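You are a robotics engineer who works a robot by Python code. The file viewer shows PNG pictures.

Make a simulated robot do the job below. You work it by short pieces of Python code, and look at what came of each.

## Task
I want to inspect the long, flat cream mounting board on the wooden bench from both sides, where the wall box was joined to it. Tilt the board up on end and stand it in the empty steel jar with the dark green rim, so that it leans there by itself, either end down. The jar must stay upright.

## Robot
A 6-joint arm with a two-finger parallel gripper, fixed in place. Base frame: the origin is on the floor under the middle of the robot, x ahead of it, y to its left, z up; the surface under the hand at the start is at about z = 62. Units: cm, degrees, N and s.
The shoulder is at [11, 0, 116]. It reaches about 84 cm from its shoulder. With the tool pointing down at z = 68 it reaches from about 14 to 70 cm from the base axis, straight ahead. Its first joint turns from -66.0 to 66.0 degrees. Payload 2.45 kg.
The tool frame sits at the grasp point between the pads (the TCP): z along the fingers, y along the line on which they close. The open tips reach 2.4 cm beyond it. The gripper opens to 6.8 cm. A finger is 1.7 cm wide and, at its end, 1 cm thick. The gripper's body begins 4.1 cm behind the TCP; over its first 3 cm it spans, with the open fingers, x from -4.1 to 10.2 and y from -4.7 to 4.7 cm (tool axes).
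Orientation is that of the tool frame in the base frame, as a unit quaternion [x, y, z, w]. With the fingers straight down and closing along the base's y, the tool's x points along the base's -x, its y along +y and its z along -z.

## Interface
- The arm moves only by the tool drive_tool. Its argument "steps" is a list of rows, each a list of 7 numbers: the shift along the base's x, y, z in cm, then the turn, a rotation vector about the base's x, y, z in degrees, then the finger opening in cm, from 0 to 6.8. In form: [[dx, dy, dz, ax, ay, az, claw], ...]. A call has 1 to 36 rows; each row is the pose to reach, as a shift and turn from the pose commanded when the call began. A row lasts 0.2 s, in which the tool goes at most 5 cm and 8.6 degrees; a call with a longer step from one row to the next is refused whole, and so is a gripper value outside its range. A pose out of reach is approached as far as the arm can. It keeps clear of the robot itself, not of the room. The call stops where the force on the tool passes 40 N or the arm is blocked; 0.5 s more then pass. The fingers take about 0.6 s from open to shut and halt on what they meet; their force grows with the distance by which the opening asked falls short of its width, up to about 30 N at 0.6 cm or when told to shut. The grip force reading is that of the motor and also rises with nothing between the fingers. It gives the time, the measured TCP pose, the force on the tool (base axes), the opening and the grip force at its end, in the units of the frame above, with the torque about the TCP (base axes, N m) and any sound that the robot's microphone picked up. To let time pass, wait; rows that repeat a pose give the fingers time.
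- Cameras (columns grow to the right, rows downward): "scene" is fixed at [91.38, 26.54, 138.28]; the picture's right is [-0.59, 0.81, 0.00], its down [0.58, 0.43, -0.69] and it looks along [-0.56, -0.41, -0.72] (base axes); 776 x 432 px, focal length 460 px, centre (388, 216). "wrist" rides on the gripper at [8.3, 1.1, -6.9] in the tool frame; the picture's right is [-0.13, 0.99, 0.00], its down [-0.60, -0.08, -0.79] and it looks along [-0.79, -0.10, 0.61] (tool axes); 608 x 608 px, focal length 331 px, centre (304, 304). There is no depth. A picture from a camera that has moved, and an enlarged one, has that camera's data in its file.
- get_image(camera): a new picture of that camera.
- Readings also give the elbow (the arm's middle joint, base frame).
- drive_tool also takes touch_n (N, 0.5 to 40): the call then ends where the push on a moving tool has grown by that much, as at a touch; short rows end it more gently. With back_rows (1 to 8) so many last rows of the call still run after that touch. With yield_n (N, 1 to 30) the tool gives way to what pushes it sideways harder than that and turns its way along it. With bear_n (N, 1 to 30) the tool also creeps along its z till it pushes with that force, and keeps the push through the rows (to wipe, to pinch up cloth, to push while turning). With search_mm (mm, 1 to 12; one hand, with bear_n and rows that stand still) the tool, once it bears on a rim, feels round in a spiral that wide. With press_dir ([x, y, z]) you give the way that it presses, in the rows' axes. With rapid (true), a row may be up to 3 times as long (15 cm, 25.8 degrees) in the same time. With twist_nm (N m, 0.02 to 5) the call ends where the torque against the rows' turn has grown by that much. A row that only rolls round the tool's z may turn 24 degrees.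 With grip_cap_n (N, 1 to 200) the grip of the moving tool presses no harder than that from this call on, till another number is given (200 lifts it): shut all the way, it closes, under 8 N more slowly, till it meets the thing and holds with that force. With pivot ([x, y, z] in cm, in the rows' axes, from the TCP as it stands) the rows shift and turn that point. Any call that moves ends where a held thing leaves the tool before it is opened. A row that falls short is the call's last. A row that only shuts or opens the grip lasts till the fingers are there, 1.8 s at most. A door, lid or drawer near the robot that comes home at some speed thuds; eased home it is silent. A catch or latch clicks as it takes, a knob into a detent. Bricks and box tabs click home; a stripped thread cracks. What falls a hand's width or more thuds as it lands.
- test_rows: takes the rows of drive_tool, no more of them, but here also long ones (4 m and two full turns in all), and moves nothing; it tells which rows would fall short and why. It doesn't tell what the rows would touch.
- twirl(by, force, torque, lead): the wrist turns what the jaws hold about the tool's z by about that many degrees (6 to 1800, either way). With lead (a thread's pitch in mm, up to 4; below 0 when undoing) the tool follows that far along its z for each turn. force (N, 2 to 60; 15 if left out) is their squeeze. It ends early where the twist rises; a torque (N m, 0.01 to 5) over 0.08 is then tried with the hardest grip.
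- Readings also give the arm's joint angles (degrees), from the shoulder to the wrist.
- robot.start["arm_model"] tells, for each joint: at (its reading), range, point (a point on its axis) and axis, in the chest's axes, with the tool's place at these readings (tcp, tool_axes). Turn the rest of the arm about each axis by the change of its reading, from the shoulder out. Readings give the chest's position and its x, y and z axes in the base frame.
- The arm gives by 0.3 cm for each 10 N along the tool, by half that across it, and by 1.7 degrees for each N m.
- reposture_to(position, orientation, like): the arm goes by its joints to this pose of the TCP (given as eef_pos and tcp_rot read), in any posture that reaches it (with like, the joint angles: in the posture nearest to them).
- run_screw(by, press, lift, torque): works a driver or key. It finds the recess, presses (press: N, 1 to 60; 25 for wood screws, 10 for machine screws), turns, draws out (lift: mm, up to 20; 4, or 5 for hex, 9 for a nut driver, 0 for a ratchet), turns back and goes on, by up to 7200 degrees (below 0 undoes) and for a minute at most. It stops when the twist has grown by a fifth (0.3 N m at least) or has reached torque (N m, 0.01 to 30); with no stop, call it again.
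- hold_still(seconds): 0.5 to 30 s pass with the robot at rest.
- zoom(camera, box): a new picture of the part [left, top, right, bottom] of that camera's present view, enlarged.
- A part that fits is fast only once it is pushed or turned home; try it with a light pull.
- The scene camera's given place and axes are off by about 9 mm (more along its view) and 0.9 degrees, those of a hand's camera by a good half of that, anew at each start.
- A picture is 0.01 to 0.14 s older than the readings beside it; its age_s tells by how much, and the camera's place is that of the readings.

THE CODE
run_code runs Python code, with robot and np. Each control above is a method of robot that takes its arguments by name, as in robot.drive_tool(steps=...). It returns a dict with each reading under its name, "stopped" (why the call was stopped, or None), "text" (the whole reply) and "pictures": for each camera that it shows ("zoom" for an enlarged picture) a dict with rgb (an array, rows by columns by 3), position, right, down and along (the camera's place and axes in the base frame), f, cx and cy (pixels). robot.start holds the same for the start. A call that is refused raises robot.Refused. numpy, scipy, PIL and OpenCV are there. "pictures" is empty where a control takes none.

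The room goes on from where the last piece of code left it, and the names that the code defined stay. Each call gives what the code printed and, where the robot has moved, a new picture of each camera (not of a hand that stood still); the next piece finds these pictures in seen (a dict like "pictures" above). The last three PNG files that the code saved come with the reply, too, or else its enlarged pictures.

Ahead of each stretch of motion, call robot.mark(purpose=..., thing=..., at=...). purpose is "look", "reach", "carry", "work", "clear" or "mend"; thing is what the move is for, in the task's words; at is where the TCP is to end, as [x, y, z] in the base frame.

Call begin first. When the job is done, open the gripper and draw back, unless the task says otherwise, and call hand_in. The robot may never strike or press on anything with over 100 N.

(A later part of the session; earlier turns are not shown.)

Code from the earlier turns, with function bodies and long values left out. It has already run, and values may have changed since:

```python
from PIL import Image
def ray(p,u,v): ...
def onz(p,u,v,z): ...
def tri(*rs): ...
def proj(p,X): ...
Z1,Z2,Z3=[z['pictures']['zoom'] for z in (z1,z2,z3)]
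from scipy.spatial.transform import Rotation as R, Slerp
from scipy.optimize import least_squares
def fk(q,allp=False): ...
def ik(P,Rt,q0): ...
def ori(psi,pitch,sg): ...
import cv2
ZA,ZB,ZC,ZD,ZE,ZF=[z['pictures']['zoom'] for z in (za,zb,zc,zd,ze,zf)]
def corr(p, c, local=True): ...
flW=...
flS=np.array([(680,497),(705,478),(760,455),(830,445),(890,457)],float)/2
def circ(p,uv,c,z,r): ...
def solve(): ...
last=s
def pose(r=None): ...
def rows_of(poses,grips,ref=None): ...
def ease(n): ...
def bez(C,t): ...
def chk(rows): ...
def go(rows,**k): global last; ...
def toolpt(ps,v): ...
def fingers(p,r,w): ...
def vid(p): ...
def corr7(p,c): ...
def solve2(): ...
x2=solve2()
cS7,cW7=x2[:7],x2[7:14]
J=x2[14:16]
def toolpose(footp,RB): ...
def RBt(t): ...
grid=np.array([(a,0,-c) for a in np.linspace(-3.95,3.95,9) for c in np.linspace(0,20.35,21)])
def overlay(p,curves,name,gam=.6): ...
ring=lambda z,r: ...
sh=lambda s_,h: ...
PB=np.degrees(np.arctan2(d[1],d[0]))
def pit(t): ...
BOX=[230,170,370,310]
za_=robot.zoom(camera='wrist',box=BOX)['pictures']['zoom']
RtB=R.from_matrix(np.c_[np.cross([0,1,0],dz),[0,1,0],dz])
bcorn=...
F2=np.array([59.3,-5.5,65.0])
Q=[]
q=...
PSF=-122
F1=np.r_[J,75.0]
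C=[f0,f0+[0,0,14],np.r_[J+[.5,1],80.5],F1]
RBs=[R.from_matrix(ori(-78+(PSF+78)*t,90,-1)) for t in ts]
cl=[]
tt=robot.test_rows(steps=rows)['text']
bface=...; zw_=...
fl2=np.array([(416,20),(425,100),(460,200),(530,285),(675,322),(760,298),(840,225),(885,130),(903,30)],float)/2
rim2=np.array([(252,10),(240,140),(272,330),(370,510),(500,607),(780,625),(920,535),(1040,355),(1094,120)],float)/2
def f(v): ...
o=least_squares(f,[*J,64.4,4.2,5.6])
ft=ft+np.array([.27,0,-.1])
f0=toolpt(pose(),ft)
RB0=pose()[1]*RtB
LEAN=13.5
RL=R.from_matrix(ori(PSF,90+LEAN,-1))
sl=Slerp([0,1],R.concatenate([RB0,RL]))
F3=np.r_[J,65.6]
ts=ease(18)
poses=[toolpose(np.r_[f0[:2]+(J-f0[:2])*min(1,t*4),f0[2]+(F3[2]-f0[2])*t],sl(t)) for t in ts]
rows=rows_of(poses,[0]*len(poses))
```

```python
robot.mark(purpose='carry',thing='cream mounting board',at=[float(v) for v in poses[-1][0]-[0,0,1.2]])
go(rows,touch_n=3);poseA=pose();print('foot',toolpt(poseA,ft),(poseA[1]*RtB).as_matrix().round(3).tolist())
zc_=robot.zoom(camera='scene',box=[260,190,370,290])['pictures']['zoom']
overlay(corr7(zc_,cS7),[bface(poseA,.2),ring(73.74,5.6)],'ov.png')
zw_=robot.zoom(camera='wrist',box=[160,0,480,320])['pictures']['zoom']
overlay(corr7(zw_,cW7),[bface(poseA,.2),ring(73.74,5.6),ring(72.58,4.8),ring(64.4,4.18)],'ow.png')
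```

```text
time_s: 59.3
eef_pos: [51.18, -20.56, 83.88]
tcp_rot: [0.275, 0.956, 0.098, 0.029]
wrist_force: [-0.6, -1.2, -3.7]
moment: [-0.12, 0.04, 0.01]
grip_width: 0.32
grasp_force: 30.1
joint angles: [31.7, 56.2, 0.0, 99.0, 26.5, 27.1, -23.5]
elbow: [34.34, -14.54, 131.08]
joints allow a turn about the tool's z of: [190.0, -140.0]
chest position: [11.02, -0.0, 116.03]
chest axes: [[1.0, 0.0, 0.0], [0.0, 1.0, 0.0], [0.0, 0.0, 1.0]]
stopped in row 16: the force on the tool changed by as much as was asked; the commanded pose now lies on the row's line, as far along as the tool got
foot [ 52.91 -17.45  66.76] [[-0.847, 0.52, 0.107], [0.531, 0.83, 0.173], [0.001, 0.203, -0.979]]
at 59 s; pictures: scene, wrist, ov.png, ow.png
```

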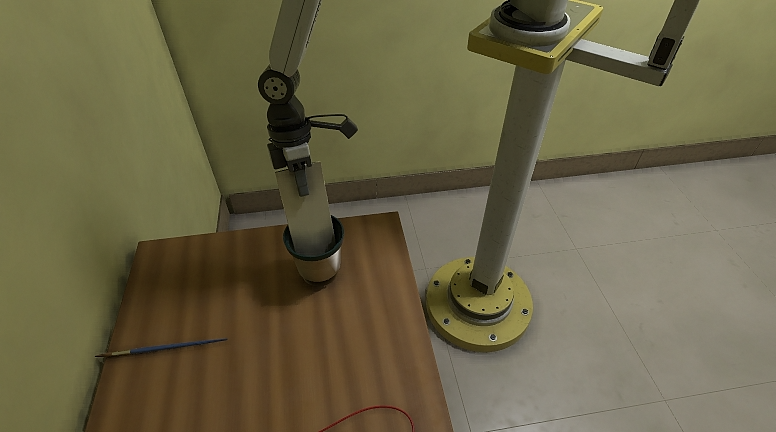

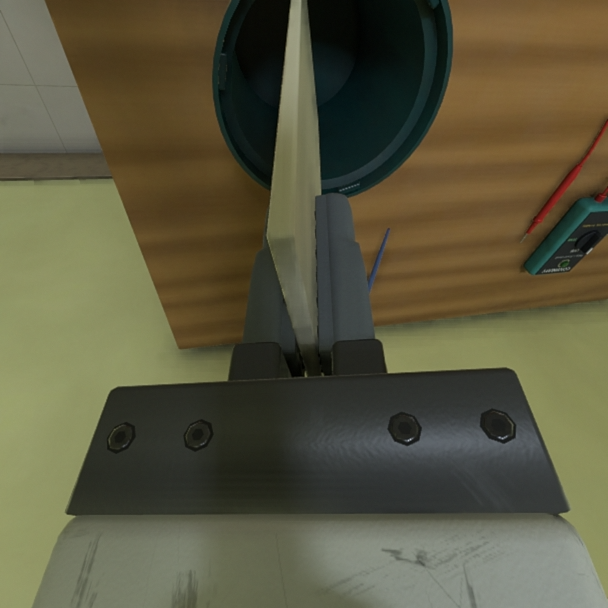

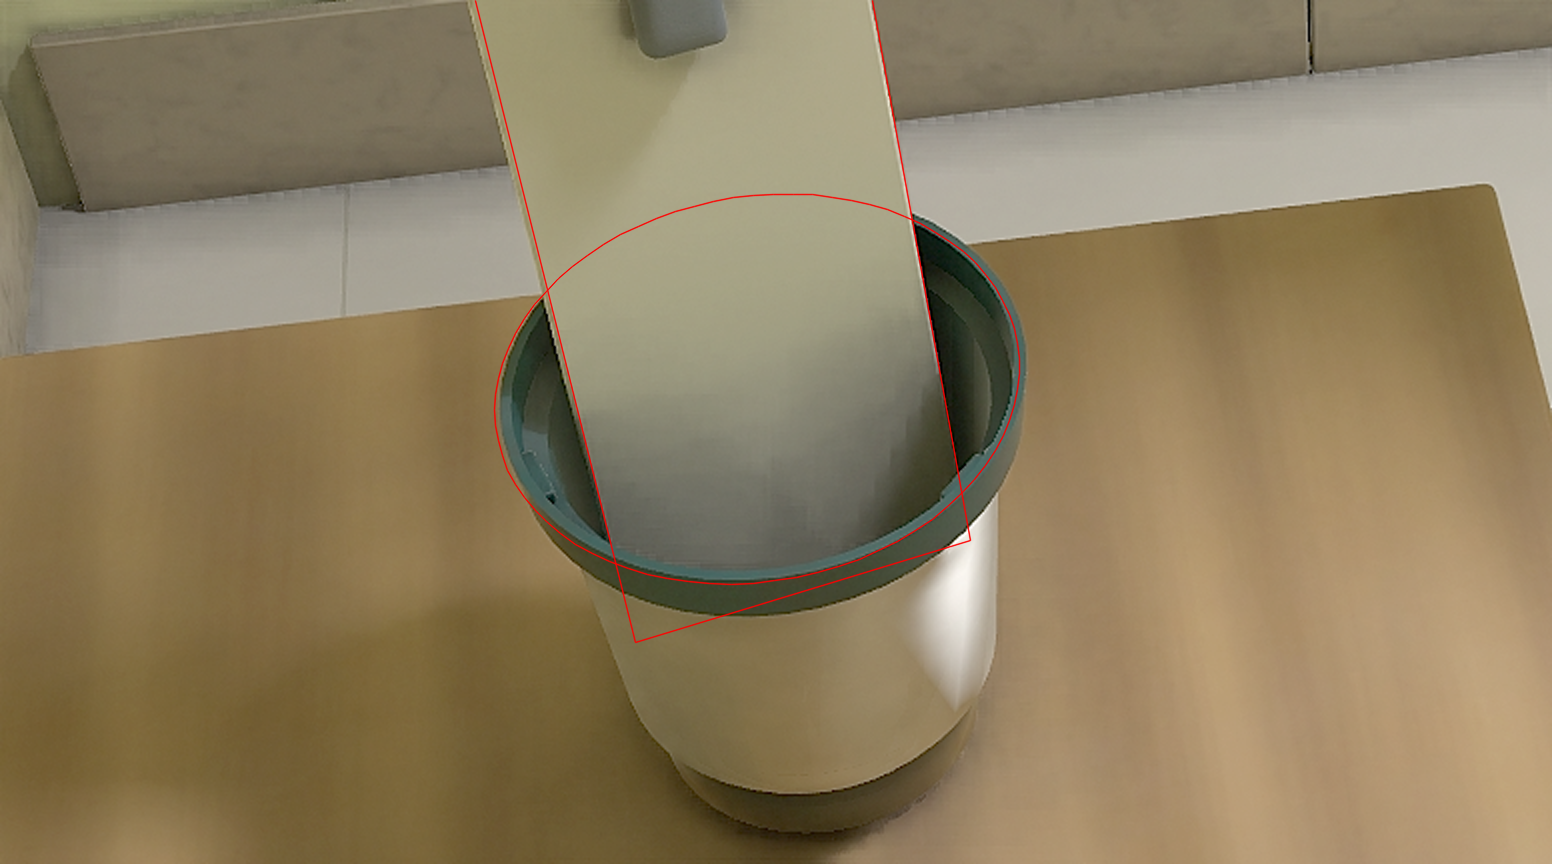

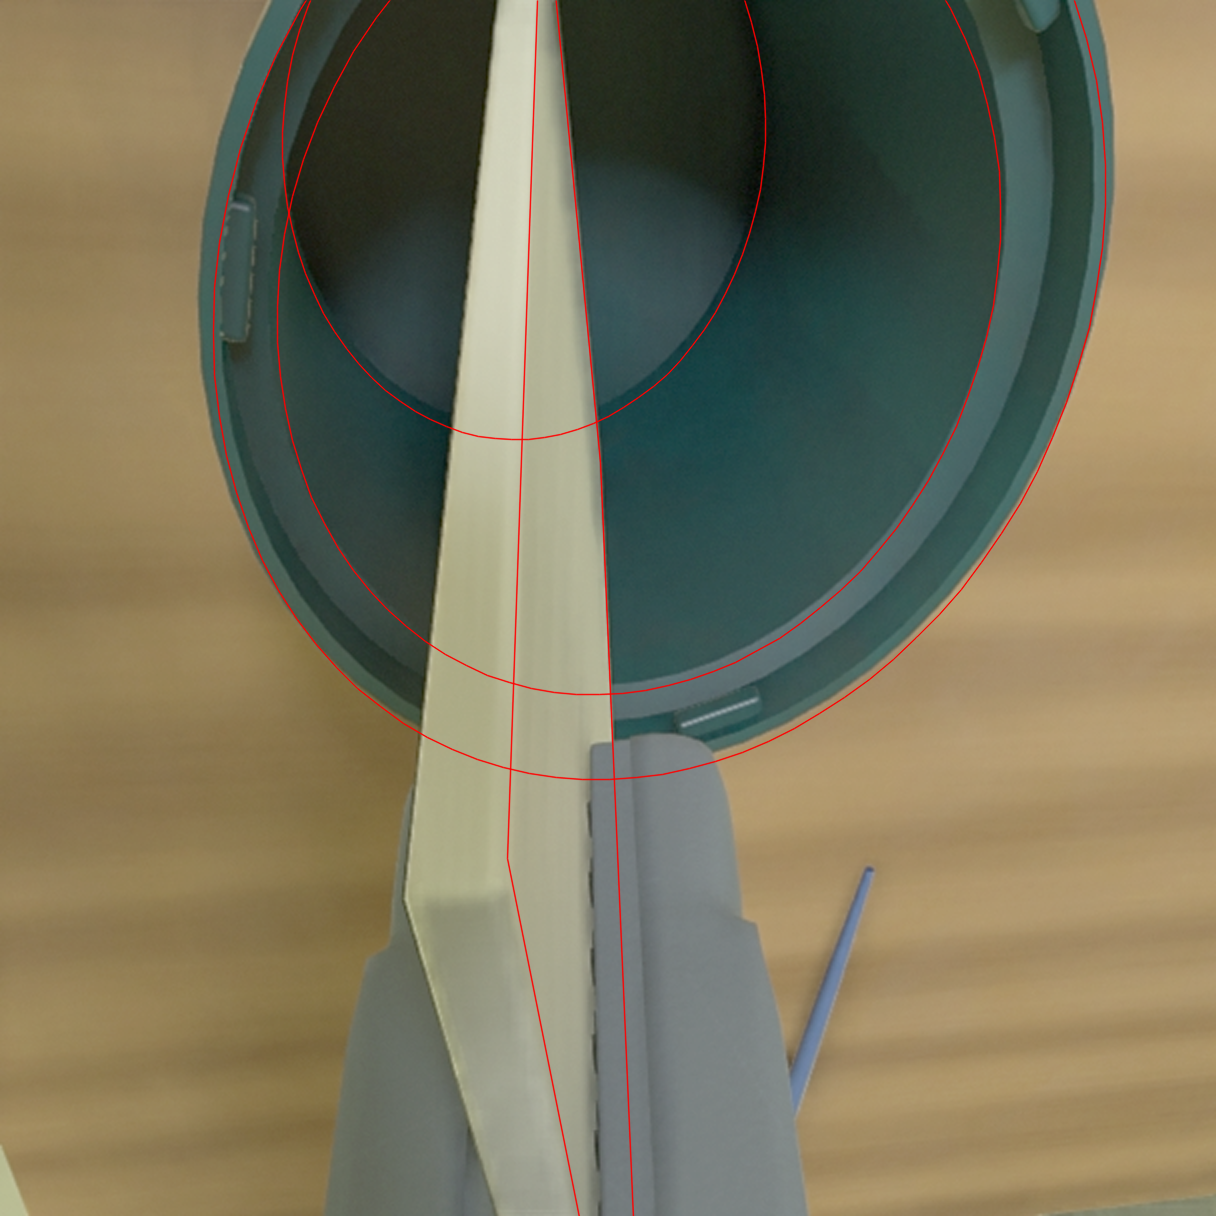

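```python
h=robot.hold_still(seconds=1.0);print(h['text'])
zz=robot.zoom(camera='scene',box=[260,195,370,300])['pictures']['zoom']
a=Z2['rgb'][40:420,220:540].astype(float);b=zz['rgb'][40:420,220:540].astype(float)
g=lambda im:np.clip((im/255)**.55*255,0,255)
mix=np.dstack([g(a).mean(2),g(b).mean(2),g(b).mean(2)])
Image.fromarray(cv2.resize(np.hstack([g(a),g(b),mix]).astype(np.uint8),None,fx=1.8,fy=1.8,interpolation=cv2.INTER_CUBIC)).save('cmp.png')
zw2=robot.zoom(camera='wrist',box=[230,0,400,170])['pictures']['zoom']
Image.fromarray(cv2.resize(np.clip((zw2['rgb']/255)**.45*255,0,255).astype(np.uint8),None,fx=1.6,fy=1.6,interpolation=cv2.INTER_CUBIC)).save('in.png')
```

```text
time_s: 60.3
eef_pos: [51.26, -20.57, 84.0]
tcp_rot: [0.275, 0.956, 0.102, 0.029]
wrist_force: [0.5, -0.3, -2.9]
mean force: [-0.09, -0.01, -3.03]
moment: [-0.14, 0.05, -0.02]
grip_width: 0.32
grasp_force: 29.7
joint angles: [31.9, 56.4, 0.0, 98.6, 27.0, 27.7, -24.0]
elbow: [34.41, -14.86, 131.13]
chest position: [11.02, -0.0, 116.03]
chest axes: [[1.0, 0.0, 0.0], [0.0, 1.0, 0.0], [0.0, 0.0, 1.0]]
at 60 s; pictures: scene, wrist, cmp.png, in.png
```

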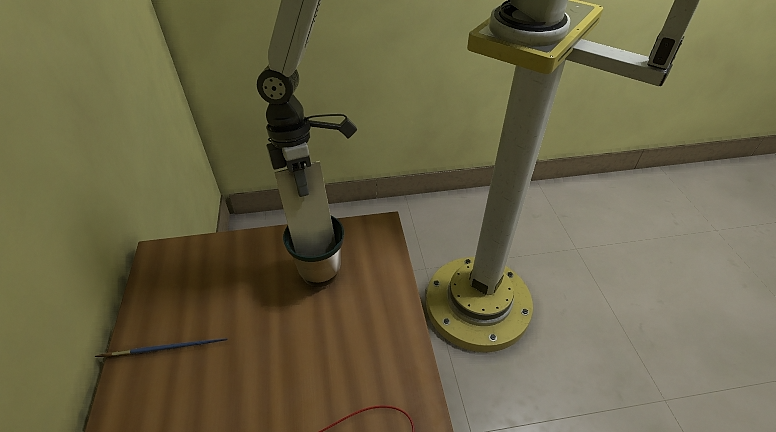

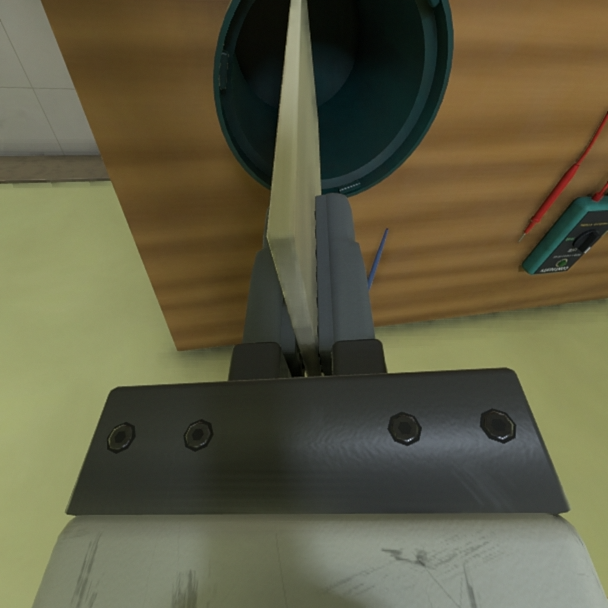

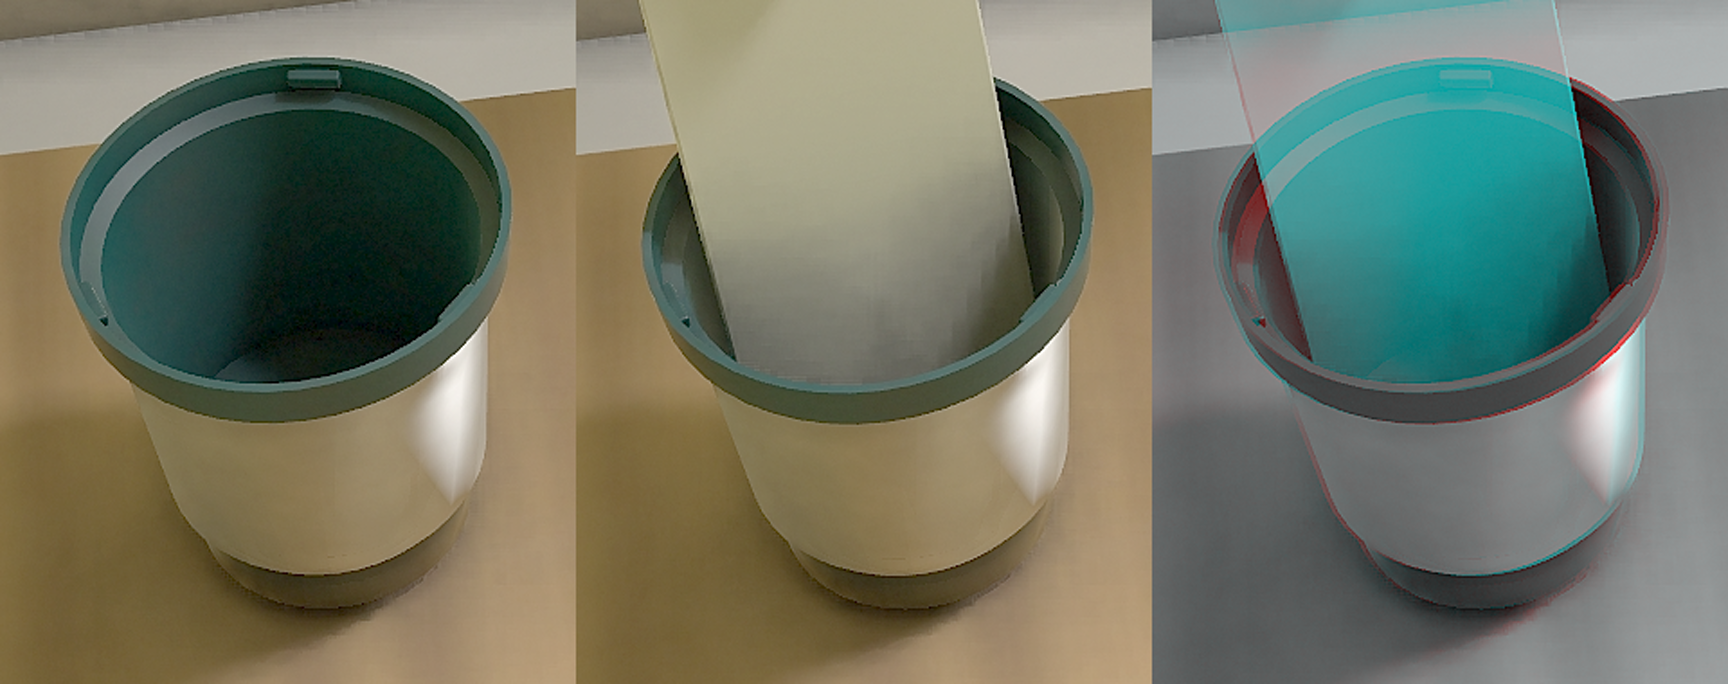

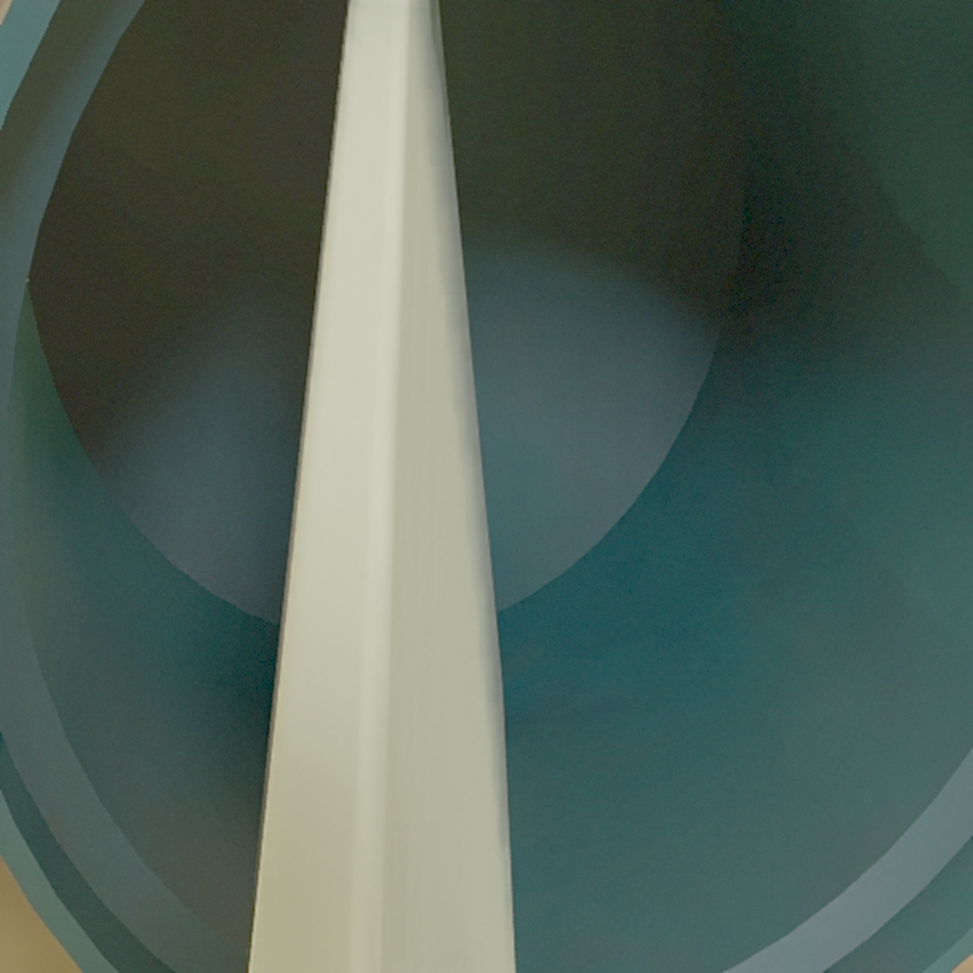

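```python
robot.mark(purpose='carry',thing='cream mounting board',at=[float(v) for v in pose()[0]-[0,0,2.3]])
go([[0,0,-.1*i,0,0,0,0] for i in range(1,27)],touch_n=8);poseB=pose();print('foot',toolpt(poseB,ft))
def cmpjar():
    zz=robot.zoom(camera='scene',box=[260,195,370,300])['pictures']['zoom']
    a=Z2['rgb'][0:420,220:540].astype(float);b=zz['rgb'][0:420,220:540].astype(float)
    mix=np.dstack([g(a).mean(2),g(b).mean(2),g(b).mean(2)])
    Image.fromarray(cv2.resize(np.hstack([g(b),mix]).astype(np.uint8),None,fx=2,fy=2,interpolation=cv2.INTER_CUBIC)).save('cmp.png')
cmpjar()
zb_=robot.zoom(camera='wrist',box=BOX)['pictures']['zoom']
Image.fromarray(np.hstack([za_['rgb'],zb_['rgb']])).save('slip.png')
```

```text
time_s: 62.1
eef_pos: [51.25, -20.75, 83.79]
tcp_rot: [0.276, 0.955, 0.107, 0.025]
wrist_force: [-0.5, -0.2, -0.2]
moment: [0.06, 0.08, -0.02]
grip_width: 0.32
grasp_force: 30.0
joint angles: [32.1, 56.7, 0.0, 98.0, 27.0, 28.5, -24.2]
elbow: [35.07, -15.0, 130.8]
joints allow a turn about the tool's z of: [190.0, -140.0]
chest position: [11.02, -0.0, 116.03]
chest axes: [[1.0, 0.0, 0.0], [0.0, 1.0, 0.0], [0.0, 0.0, 1.0]]
stopped in row 7: the force on the tool changed by as much as was asked; the commanded pose now lies on the row's line, as far along as the tool got
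foot [ 52.93 -17.3   66.73]
at 62 s; pictures: scene, wrist, cmp.png, slip.png
```

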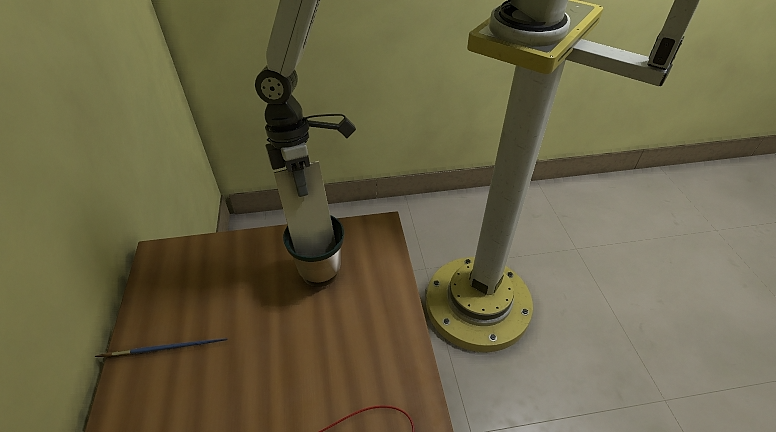

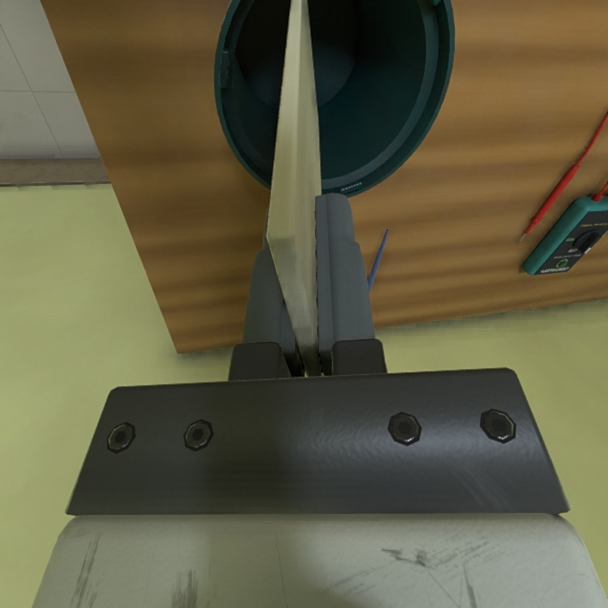

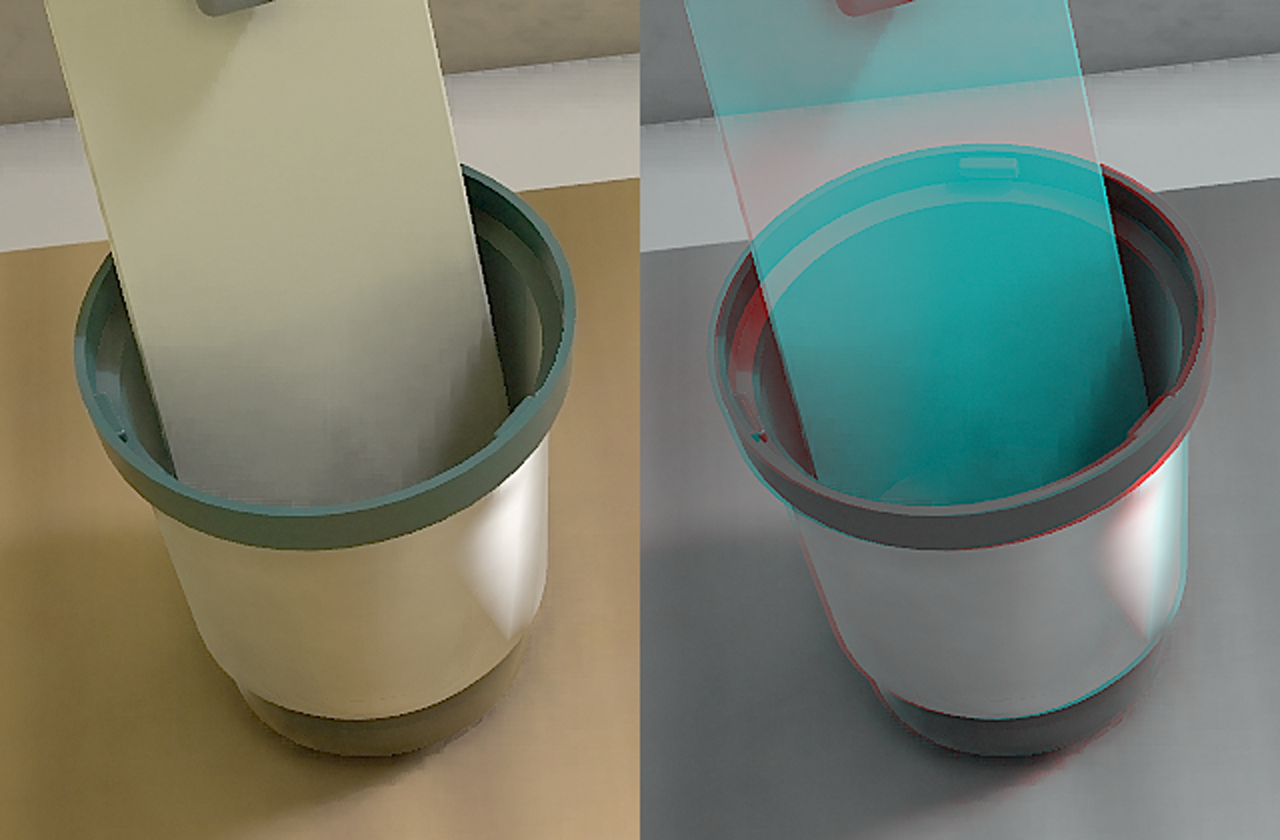

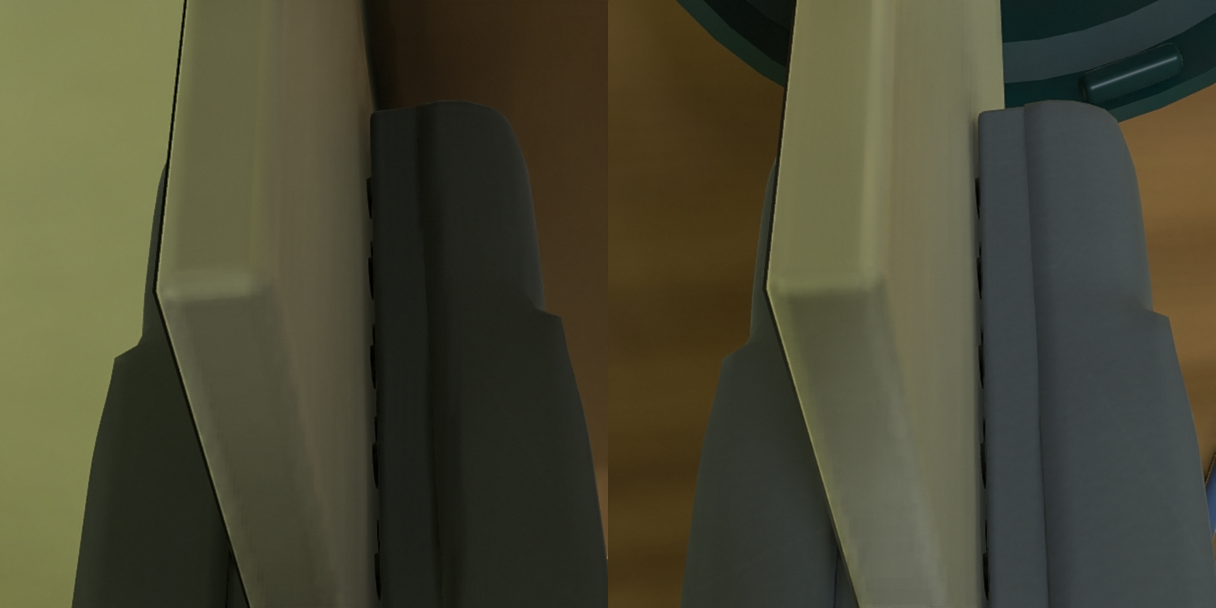

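```python
zz2=robot.zoom(camera='scene',box=[260,195,370,300])['pictures']['zoom']
def shift(a,b,box):
    l,t,r,bt=box;A=cv2.GaussianBlur(g(a['rgb'].astype(float)).mean(2),(0,0),1).astype(np.float32);B=cv2.GaussianBlur(g(b['rgb'].astype(float)).mean(2),(0,0),1).astype(np.float32)
    w=np.array([[1,0,l],[0,1,t]],np.float32);cc,w=cv2.findTransformECC(A[t:bt,l:r],B,w,cv2.MOTION_TRANSLATION,(3,100,1e-6));return w[:,2]-[l,t]
for n,bx in dict(rimL=(245,170,285,250),rimR=(470,130,515,230),base=(320,325,490,390),bg=(690,50,760,100)).items():
    print(n,'start->pull',shift(Z2,zz,bx),'start->now',shift(Z2,zz2,bx))
zw3=robot.zoom(camera='wrist',box=[200,0,470,270])['pictures']['zoom']
Image.fromarray(cv2.resize(np.clip((zw3['rgb']/255)**.45*255,0,255).astype(np.uint8),None,fx=2,fy=2,interpolation=cv2.INTER_CUBIC)).save('in.png')
overlay(corr7(Z2,cS7),[ring(72.4,5.0),ring(66.7,4.34),ring(64.4,4.18),ring(62,3.61)],'ov.png')
```

```text
rimL start->pull [4.41 2.19] start->now [4.84 2.18]
rimR start->pull [2.59 1.24] start->now [2.77 1.27]
base start->pull [3.15 0.55] start->now [3.25 0.45]
bg start->pull [0.02 0.02] start->now [0.01 0.02]
at 62 s; pictures: in.png, ov.png
```

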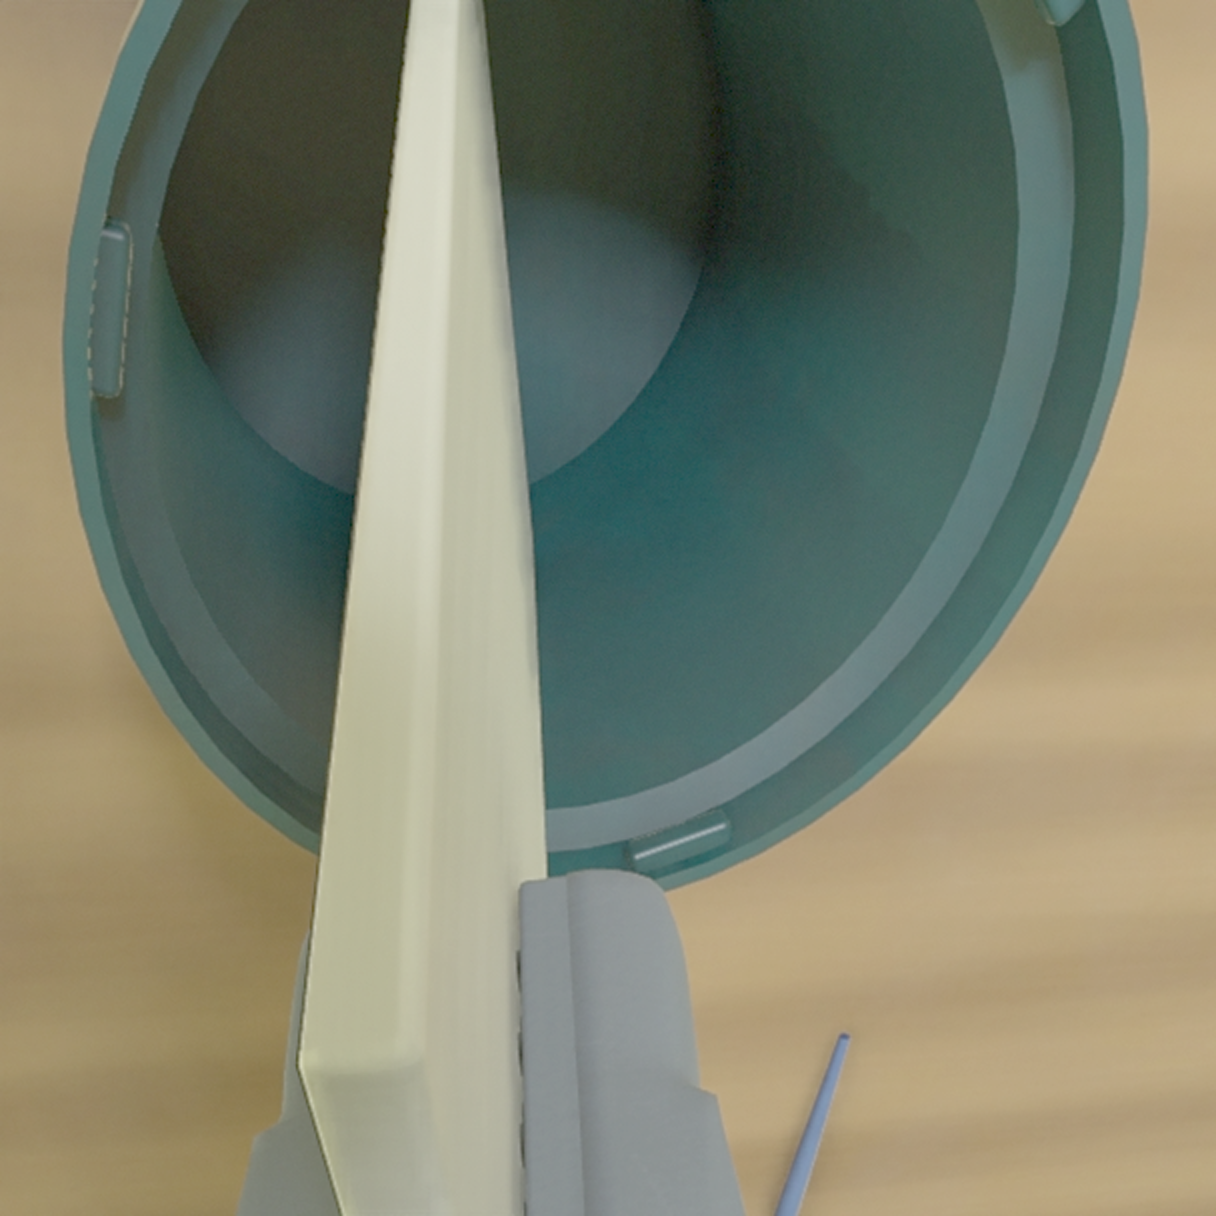

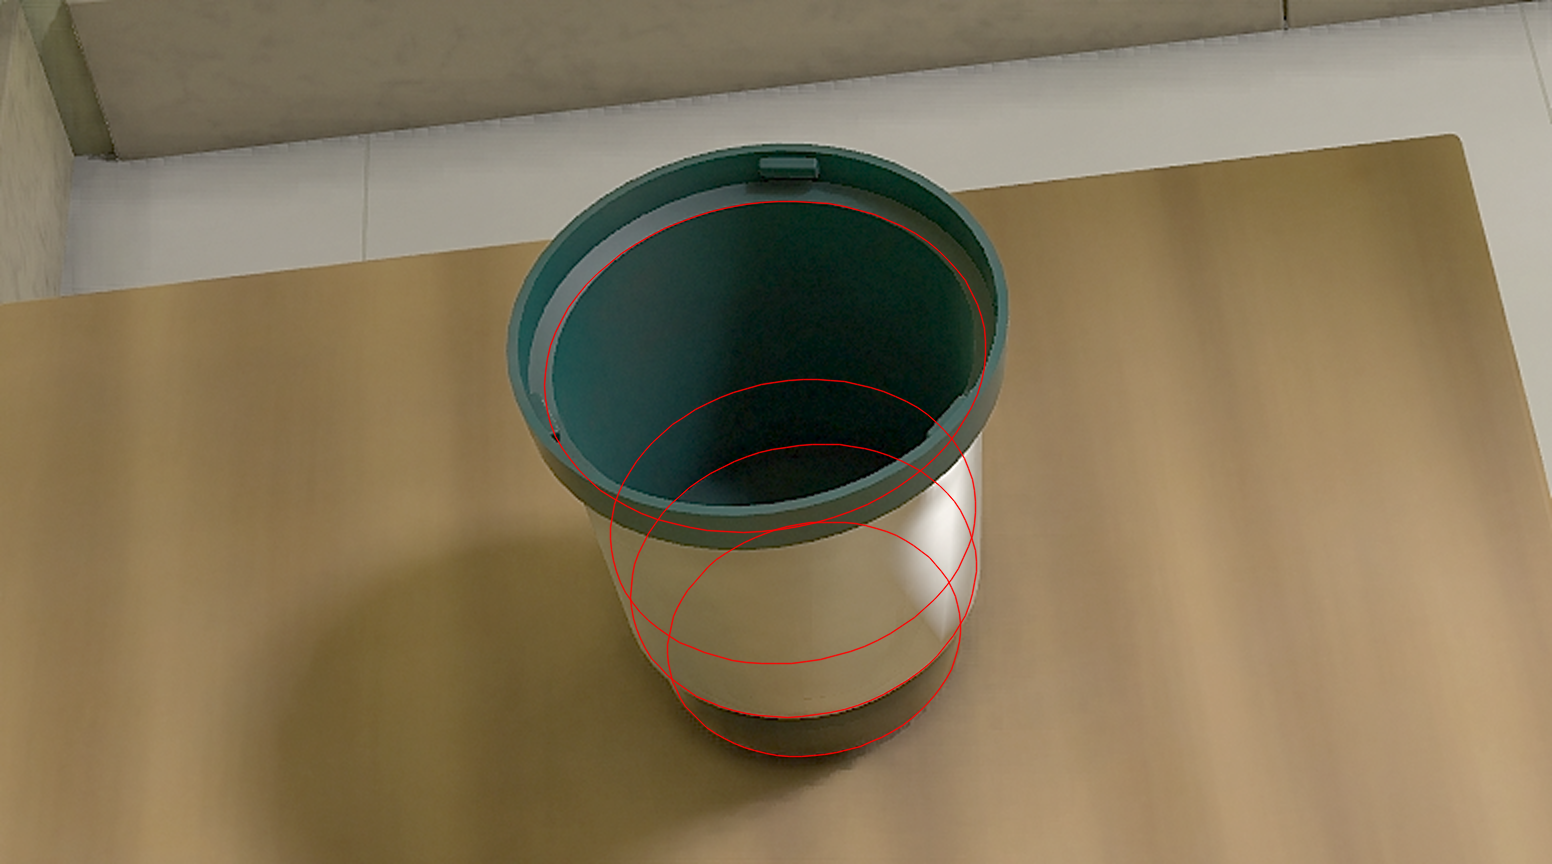

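```python
robot.mark(purpose='mend',thing='cream mounting board',at=[float(v) for v in pose()[0]+[0,0,.7]])
go([[0,0,z_,0,0,0,0] for z_ in (.1,.22,.34,.46,.58,.7,.7,.7)]);print('foot',toolpt(pose(),ft))
def jarshift():
    z_=robot.zoom(camera='scene',box=[260,195,370,300])['pictures']['zoom']
    for n,bx in dict(rimL=(245,170,285,250),rimR=(470,130,515,230),base=(320,325,490,390)).items(): print(n,shift(zz2,z_,bx))
jarshift()
```

```text
time_s: 63.8
eef_pos: [51.27, -20.62, 84.39]
tcp_rot: [0.275, 0.956, 0.101, 0.029]
wrist_force: [-0.1, 0.7, -4.3]
mean force: [0.29, 0.01, -3.87]
moment: [-0.11, 0.04, 0.02]
grip_width: 0.32
grasp_force: 30.4
joint angles: [31.9, 55.5, 0.0, 99.1, 26.5, 28.0, -23.5]
elbow: [34.55, -14.6, 131.33]
joints allow a turn about the tool's z of: [190.0, -150.0]
chest position: [11.03, -0.0, 116.03]
chest axes: [[1.0, 0.0, -0.0001], [0.0, 1.0, 0.0], [0.0001, 0.0, 1.0]]
foot [ 53.02 -17.41  67.29]
rimL [ -4.8  -16.63]
rimR [ -4.46 -19.58]
base [-0.57 -6.22]
at 64 s; pictures: scene, wrist, 092_zoom.png
```

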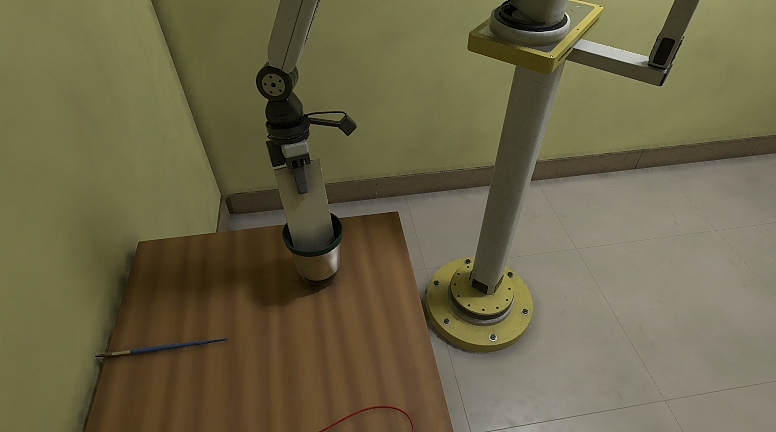

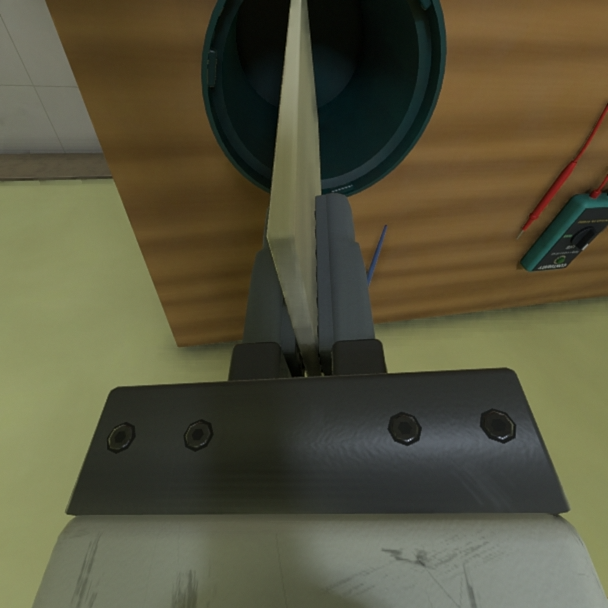

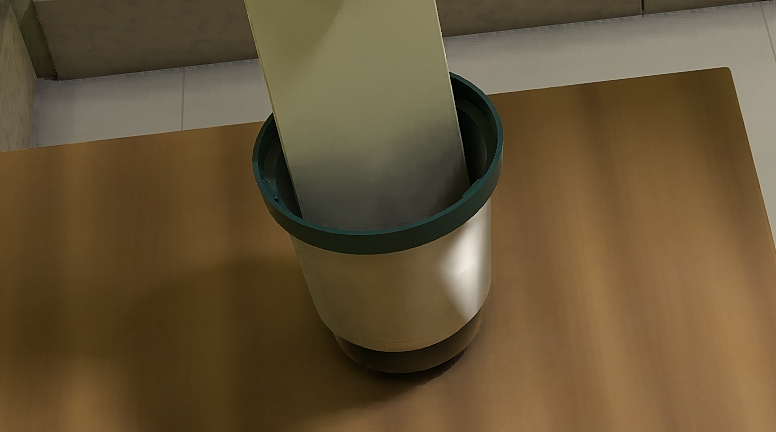

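```python
h=robot.hold_still(seconds=1.5);last=h;print(h['time_s'],h['mean force'],h['eef_pos'])
jarshift()
```

```text
65.3 [-0.04, -0.02, -2.28] [51.3, -20.65, 84.63]
rimL [-1.19  9.54]
rimR [ 0.95 12.19]
base [ 0.66 11.92]
at 65 s; pictures: scene, wrist, 095_zoom.png
```

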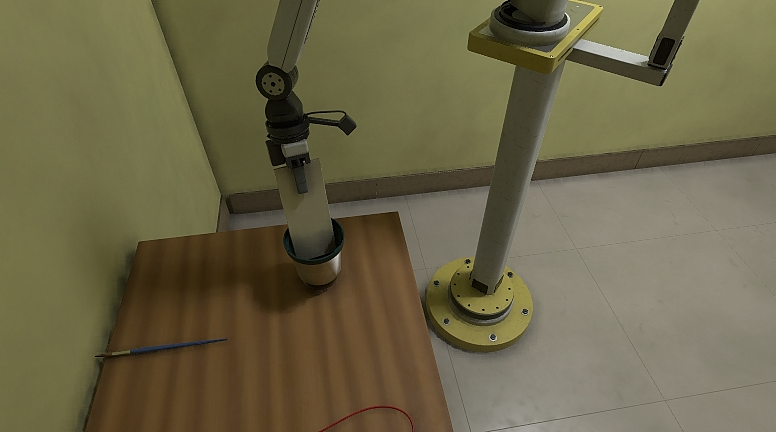

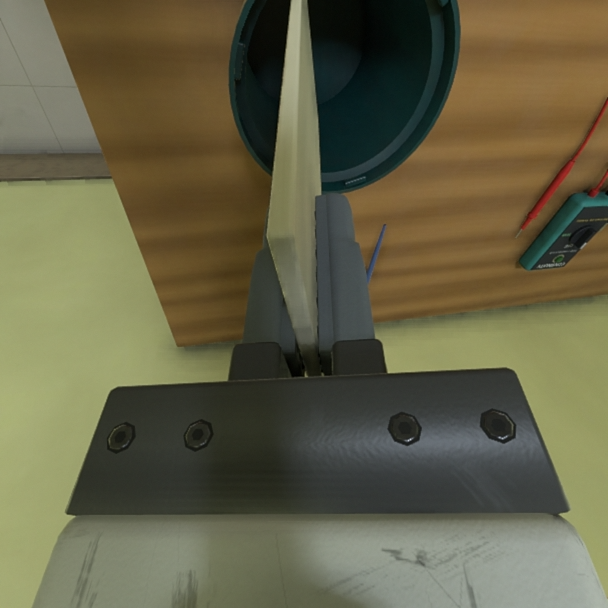

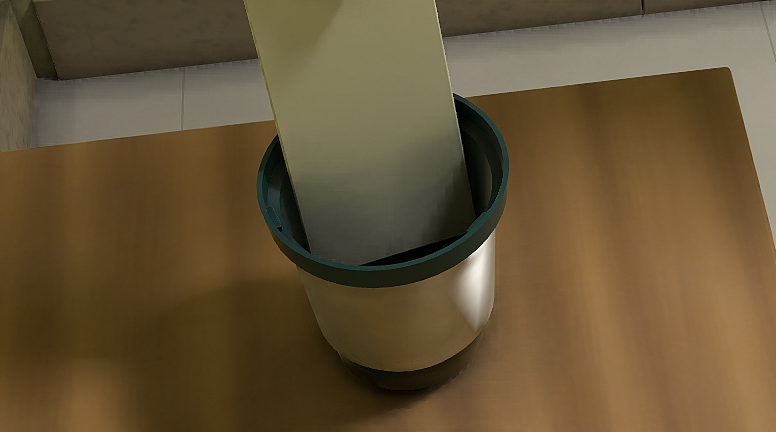

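```python
zz3=robot.zoom(camera='scene',box=[260,195,370,300])['pictures']['zoom']
zw4=robot.zoom(camera='wrist',box=[200,0,470,270])['pictures']['zoom']
c=corr7(zz3,cS7)
J0=J.copy()
for z_,sh_ in ((73.74,np.array([3.8-.1,1.7+10.9])),(63.5,np.array([3.25+.66,.45+11.9]))):
    uv=proj(c,[*J0,z_])+sh_;print(onz(c,*uv,z_))
J=onz(c,*(proj(c,[*J0,73.74])+[3.7,12.6]),73.74)[:2]
poseC=pose();print('foot',toolpt(poseC,ft),(poseC[1]*RtB).inv().apply(toolpt(poseC,ft)-[*J,toolpt(poseC,ft)[2]]))
overlay(c,[bface(poseC,.2),ring(73.74,5.6),ring(62,3.61)],'ov.png')
overlay(corr7(zw4,cW7),[bface(poseC,.2),ring(73.74,5.6),ring(72.58,4.8),ring(64.4,4.18)],'ow.png',.45)
```

```text
[ 53.46 -16.98  73.74]
[ 53.45 -16.97  63.5 ]
foot [ 53.07 -17.37  67.54] [ 0.13 -0.52 -0.11]
at 65 s; pictures: ov.png, ow.png
```

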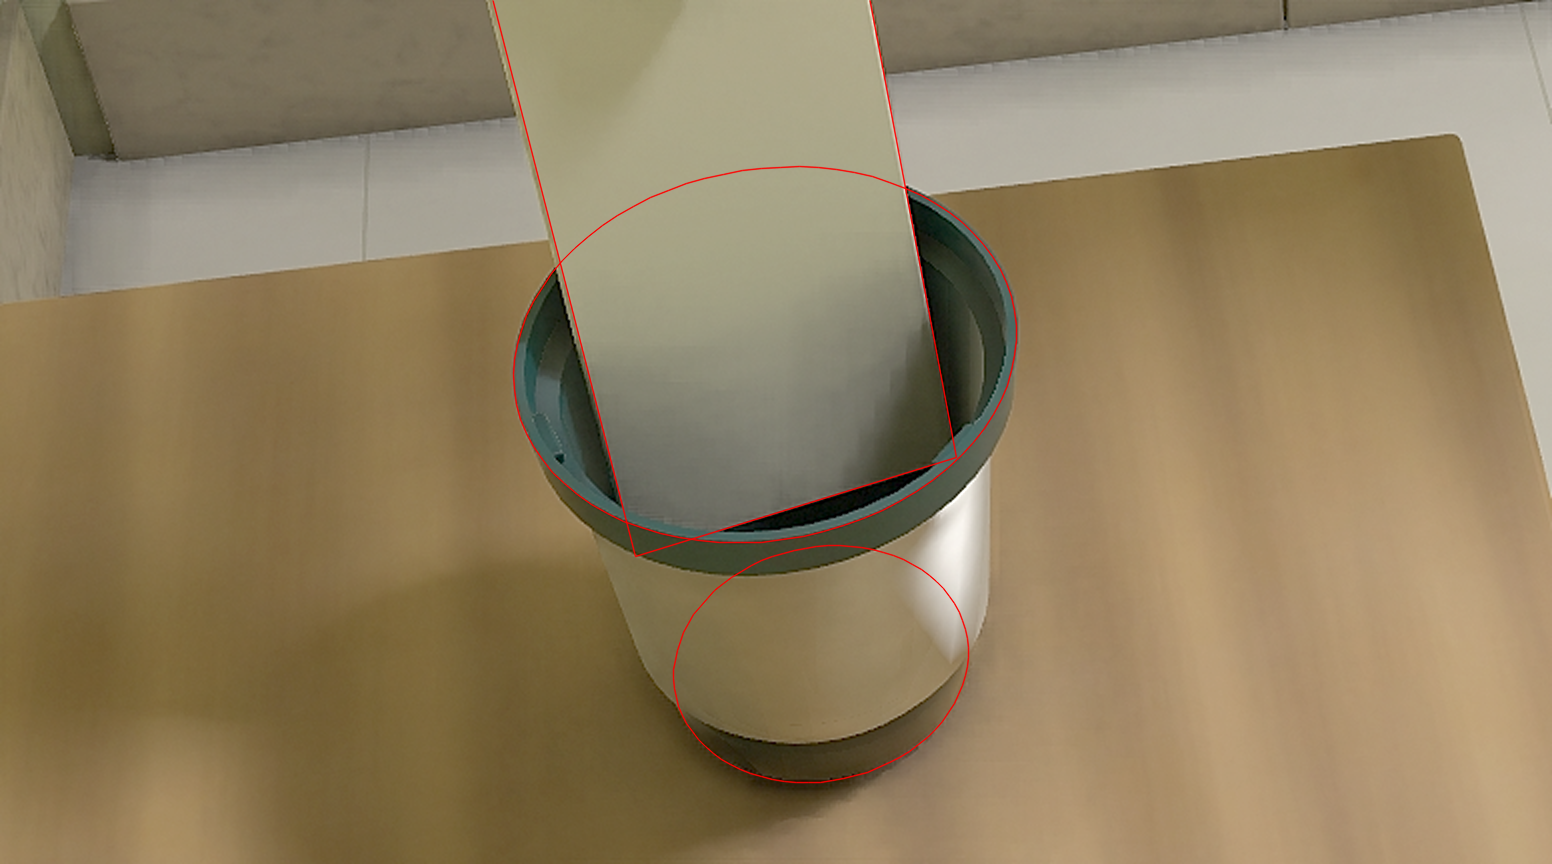

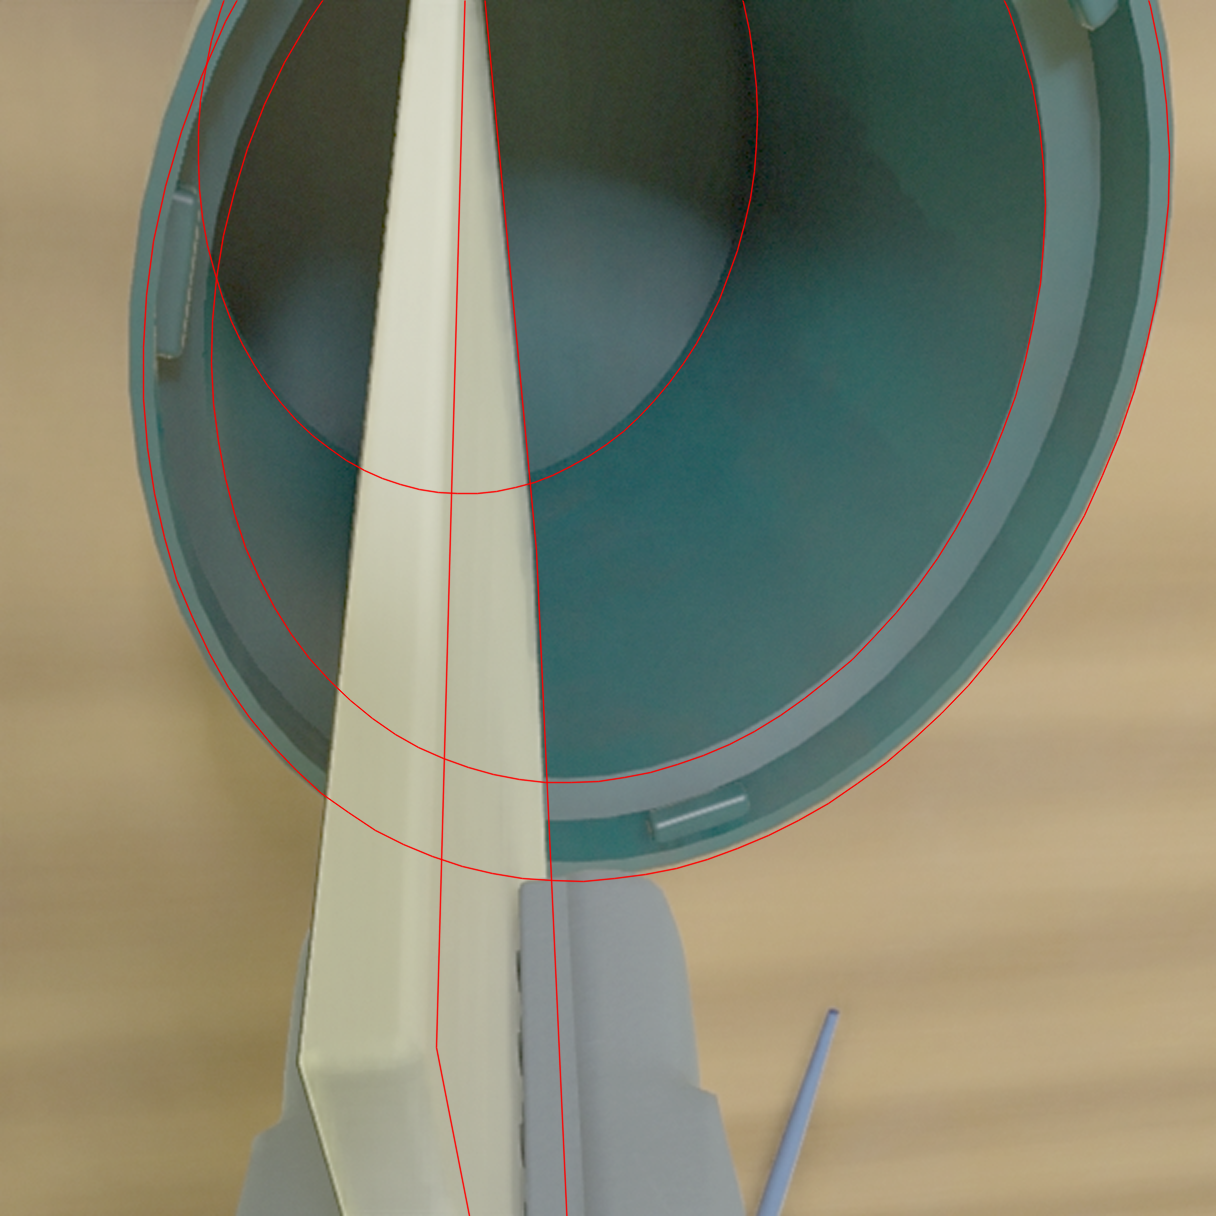

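```python
ft=ft+np.array([-.08,0,0])
f0=toolpt(pose(),ft);RB0=pose()[1]*RtB;PS2=-141
RL=R.from_matrix(ori(PS2,90+12,-1));sl=Slerp([0,1],R.concatenate([RB0,RL]))
ts=ease(13)
C=[f0,np.r_[J,69.8],np.r_[J,70],np.r_[J,68.0]]
poses=[toolpose(bez(C,t),sl(np.clip((t-.08)/.8,0,1))) for t in ts]
rows=rows_of(poses,[0]*len(poses));chk(rows)
robot.mark(purpose='mend',thing='cream mounting board',at=[float(v) for v in poses[-1][0]-[0,0,3.5]])
go(rows,touch_n=3);print('foot',toolpt(pose(),ft));jarshift()
if not last['stopped']:
    go([[0,0,-.12*i,0,0,0,0] for i in range(1,34)],touch_n=2.2);print('foot',toolpt(pose(),ft));jarshift()
```

```text
max step 0.45 2.74
time_s: 68.2
eef_pos: [50.67, -19.33, 84.98]
tcp_rot: [0.429, 0.897, 0.096, 0.045]
wrist_force: [0.0, 0.4, -0.9]
moment: [-0.02, 0.03, 0.0]
grip_width: 0.32
grasp_force: 29.8
joint angles: [30.6, 52.5, 0.0, 105.0, 32.8, 21.3, -10.0]
elbow: [34.24, -13.79, 133.07]
joints allow a turn about the tool's z of: [180.0, -160.0]
chest position: [11.02, -0.0, 116.03]
chest axes: [[1.0, 0.0, 0.0], [0.0, 1.0, 0.0], [0.0, 0.0, 1.0]]
foot [ 53.44 -16.88  67.88]
rimL [-1.33 10.31]
rimR [6.15 7.28]
base [ 0.68 11.94]
time_s: 71.3
eef_pos: [50.61, -19.41, 83.82]
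tcp_rot: [0.429, 0.897, 0.096, 0.046]
wrist_force: [0.7, 0.0, -0.7]
moment: [-0.02, 0.01, -0.01]
grip_width: 0.32
grasp_force: 30.0
joint angles: [30.6, 54.6, 0.0, 103.9, 34.3, 20.4, -11.6]
elbow: [34.76, -13.99, 131.95]
joints allow a turn about the tool's z of: [180.0, -160.0]
chest position: [11.02, -0.0, 116.03]
chest axes: [[1.0, 0.0, 0.0], [0.0, 1.0, 0.0], [0.0, 0.0, 1.0]]
stopped in row 13: the force on the tool changed by as much as was asked; the commanded pose now lies on the row's line, as far along as the tool got
foot [ 53.41 -16.98  66.73]
rimL [-1.08 10.5 ]
rimR [4.9  8.31]
base [ 0.7  11.88]
at 71 s; pictures: scene, wrist, 100_zoom.png, 102_zoom.png
```

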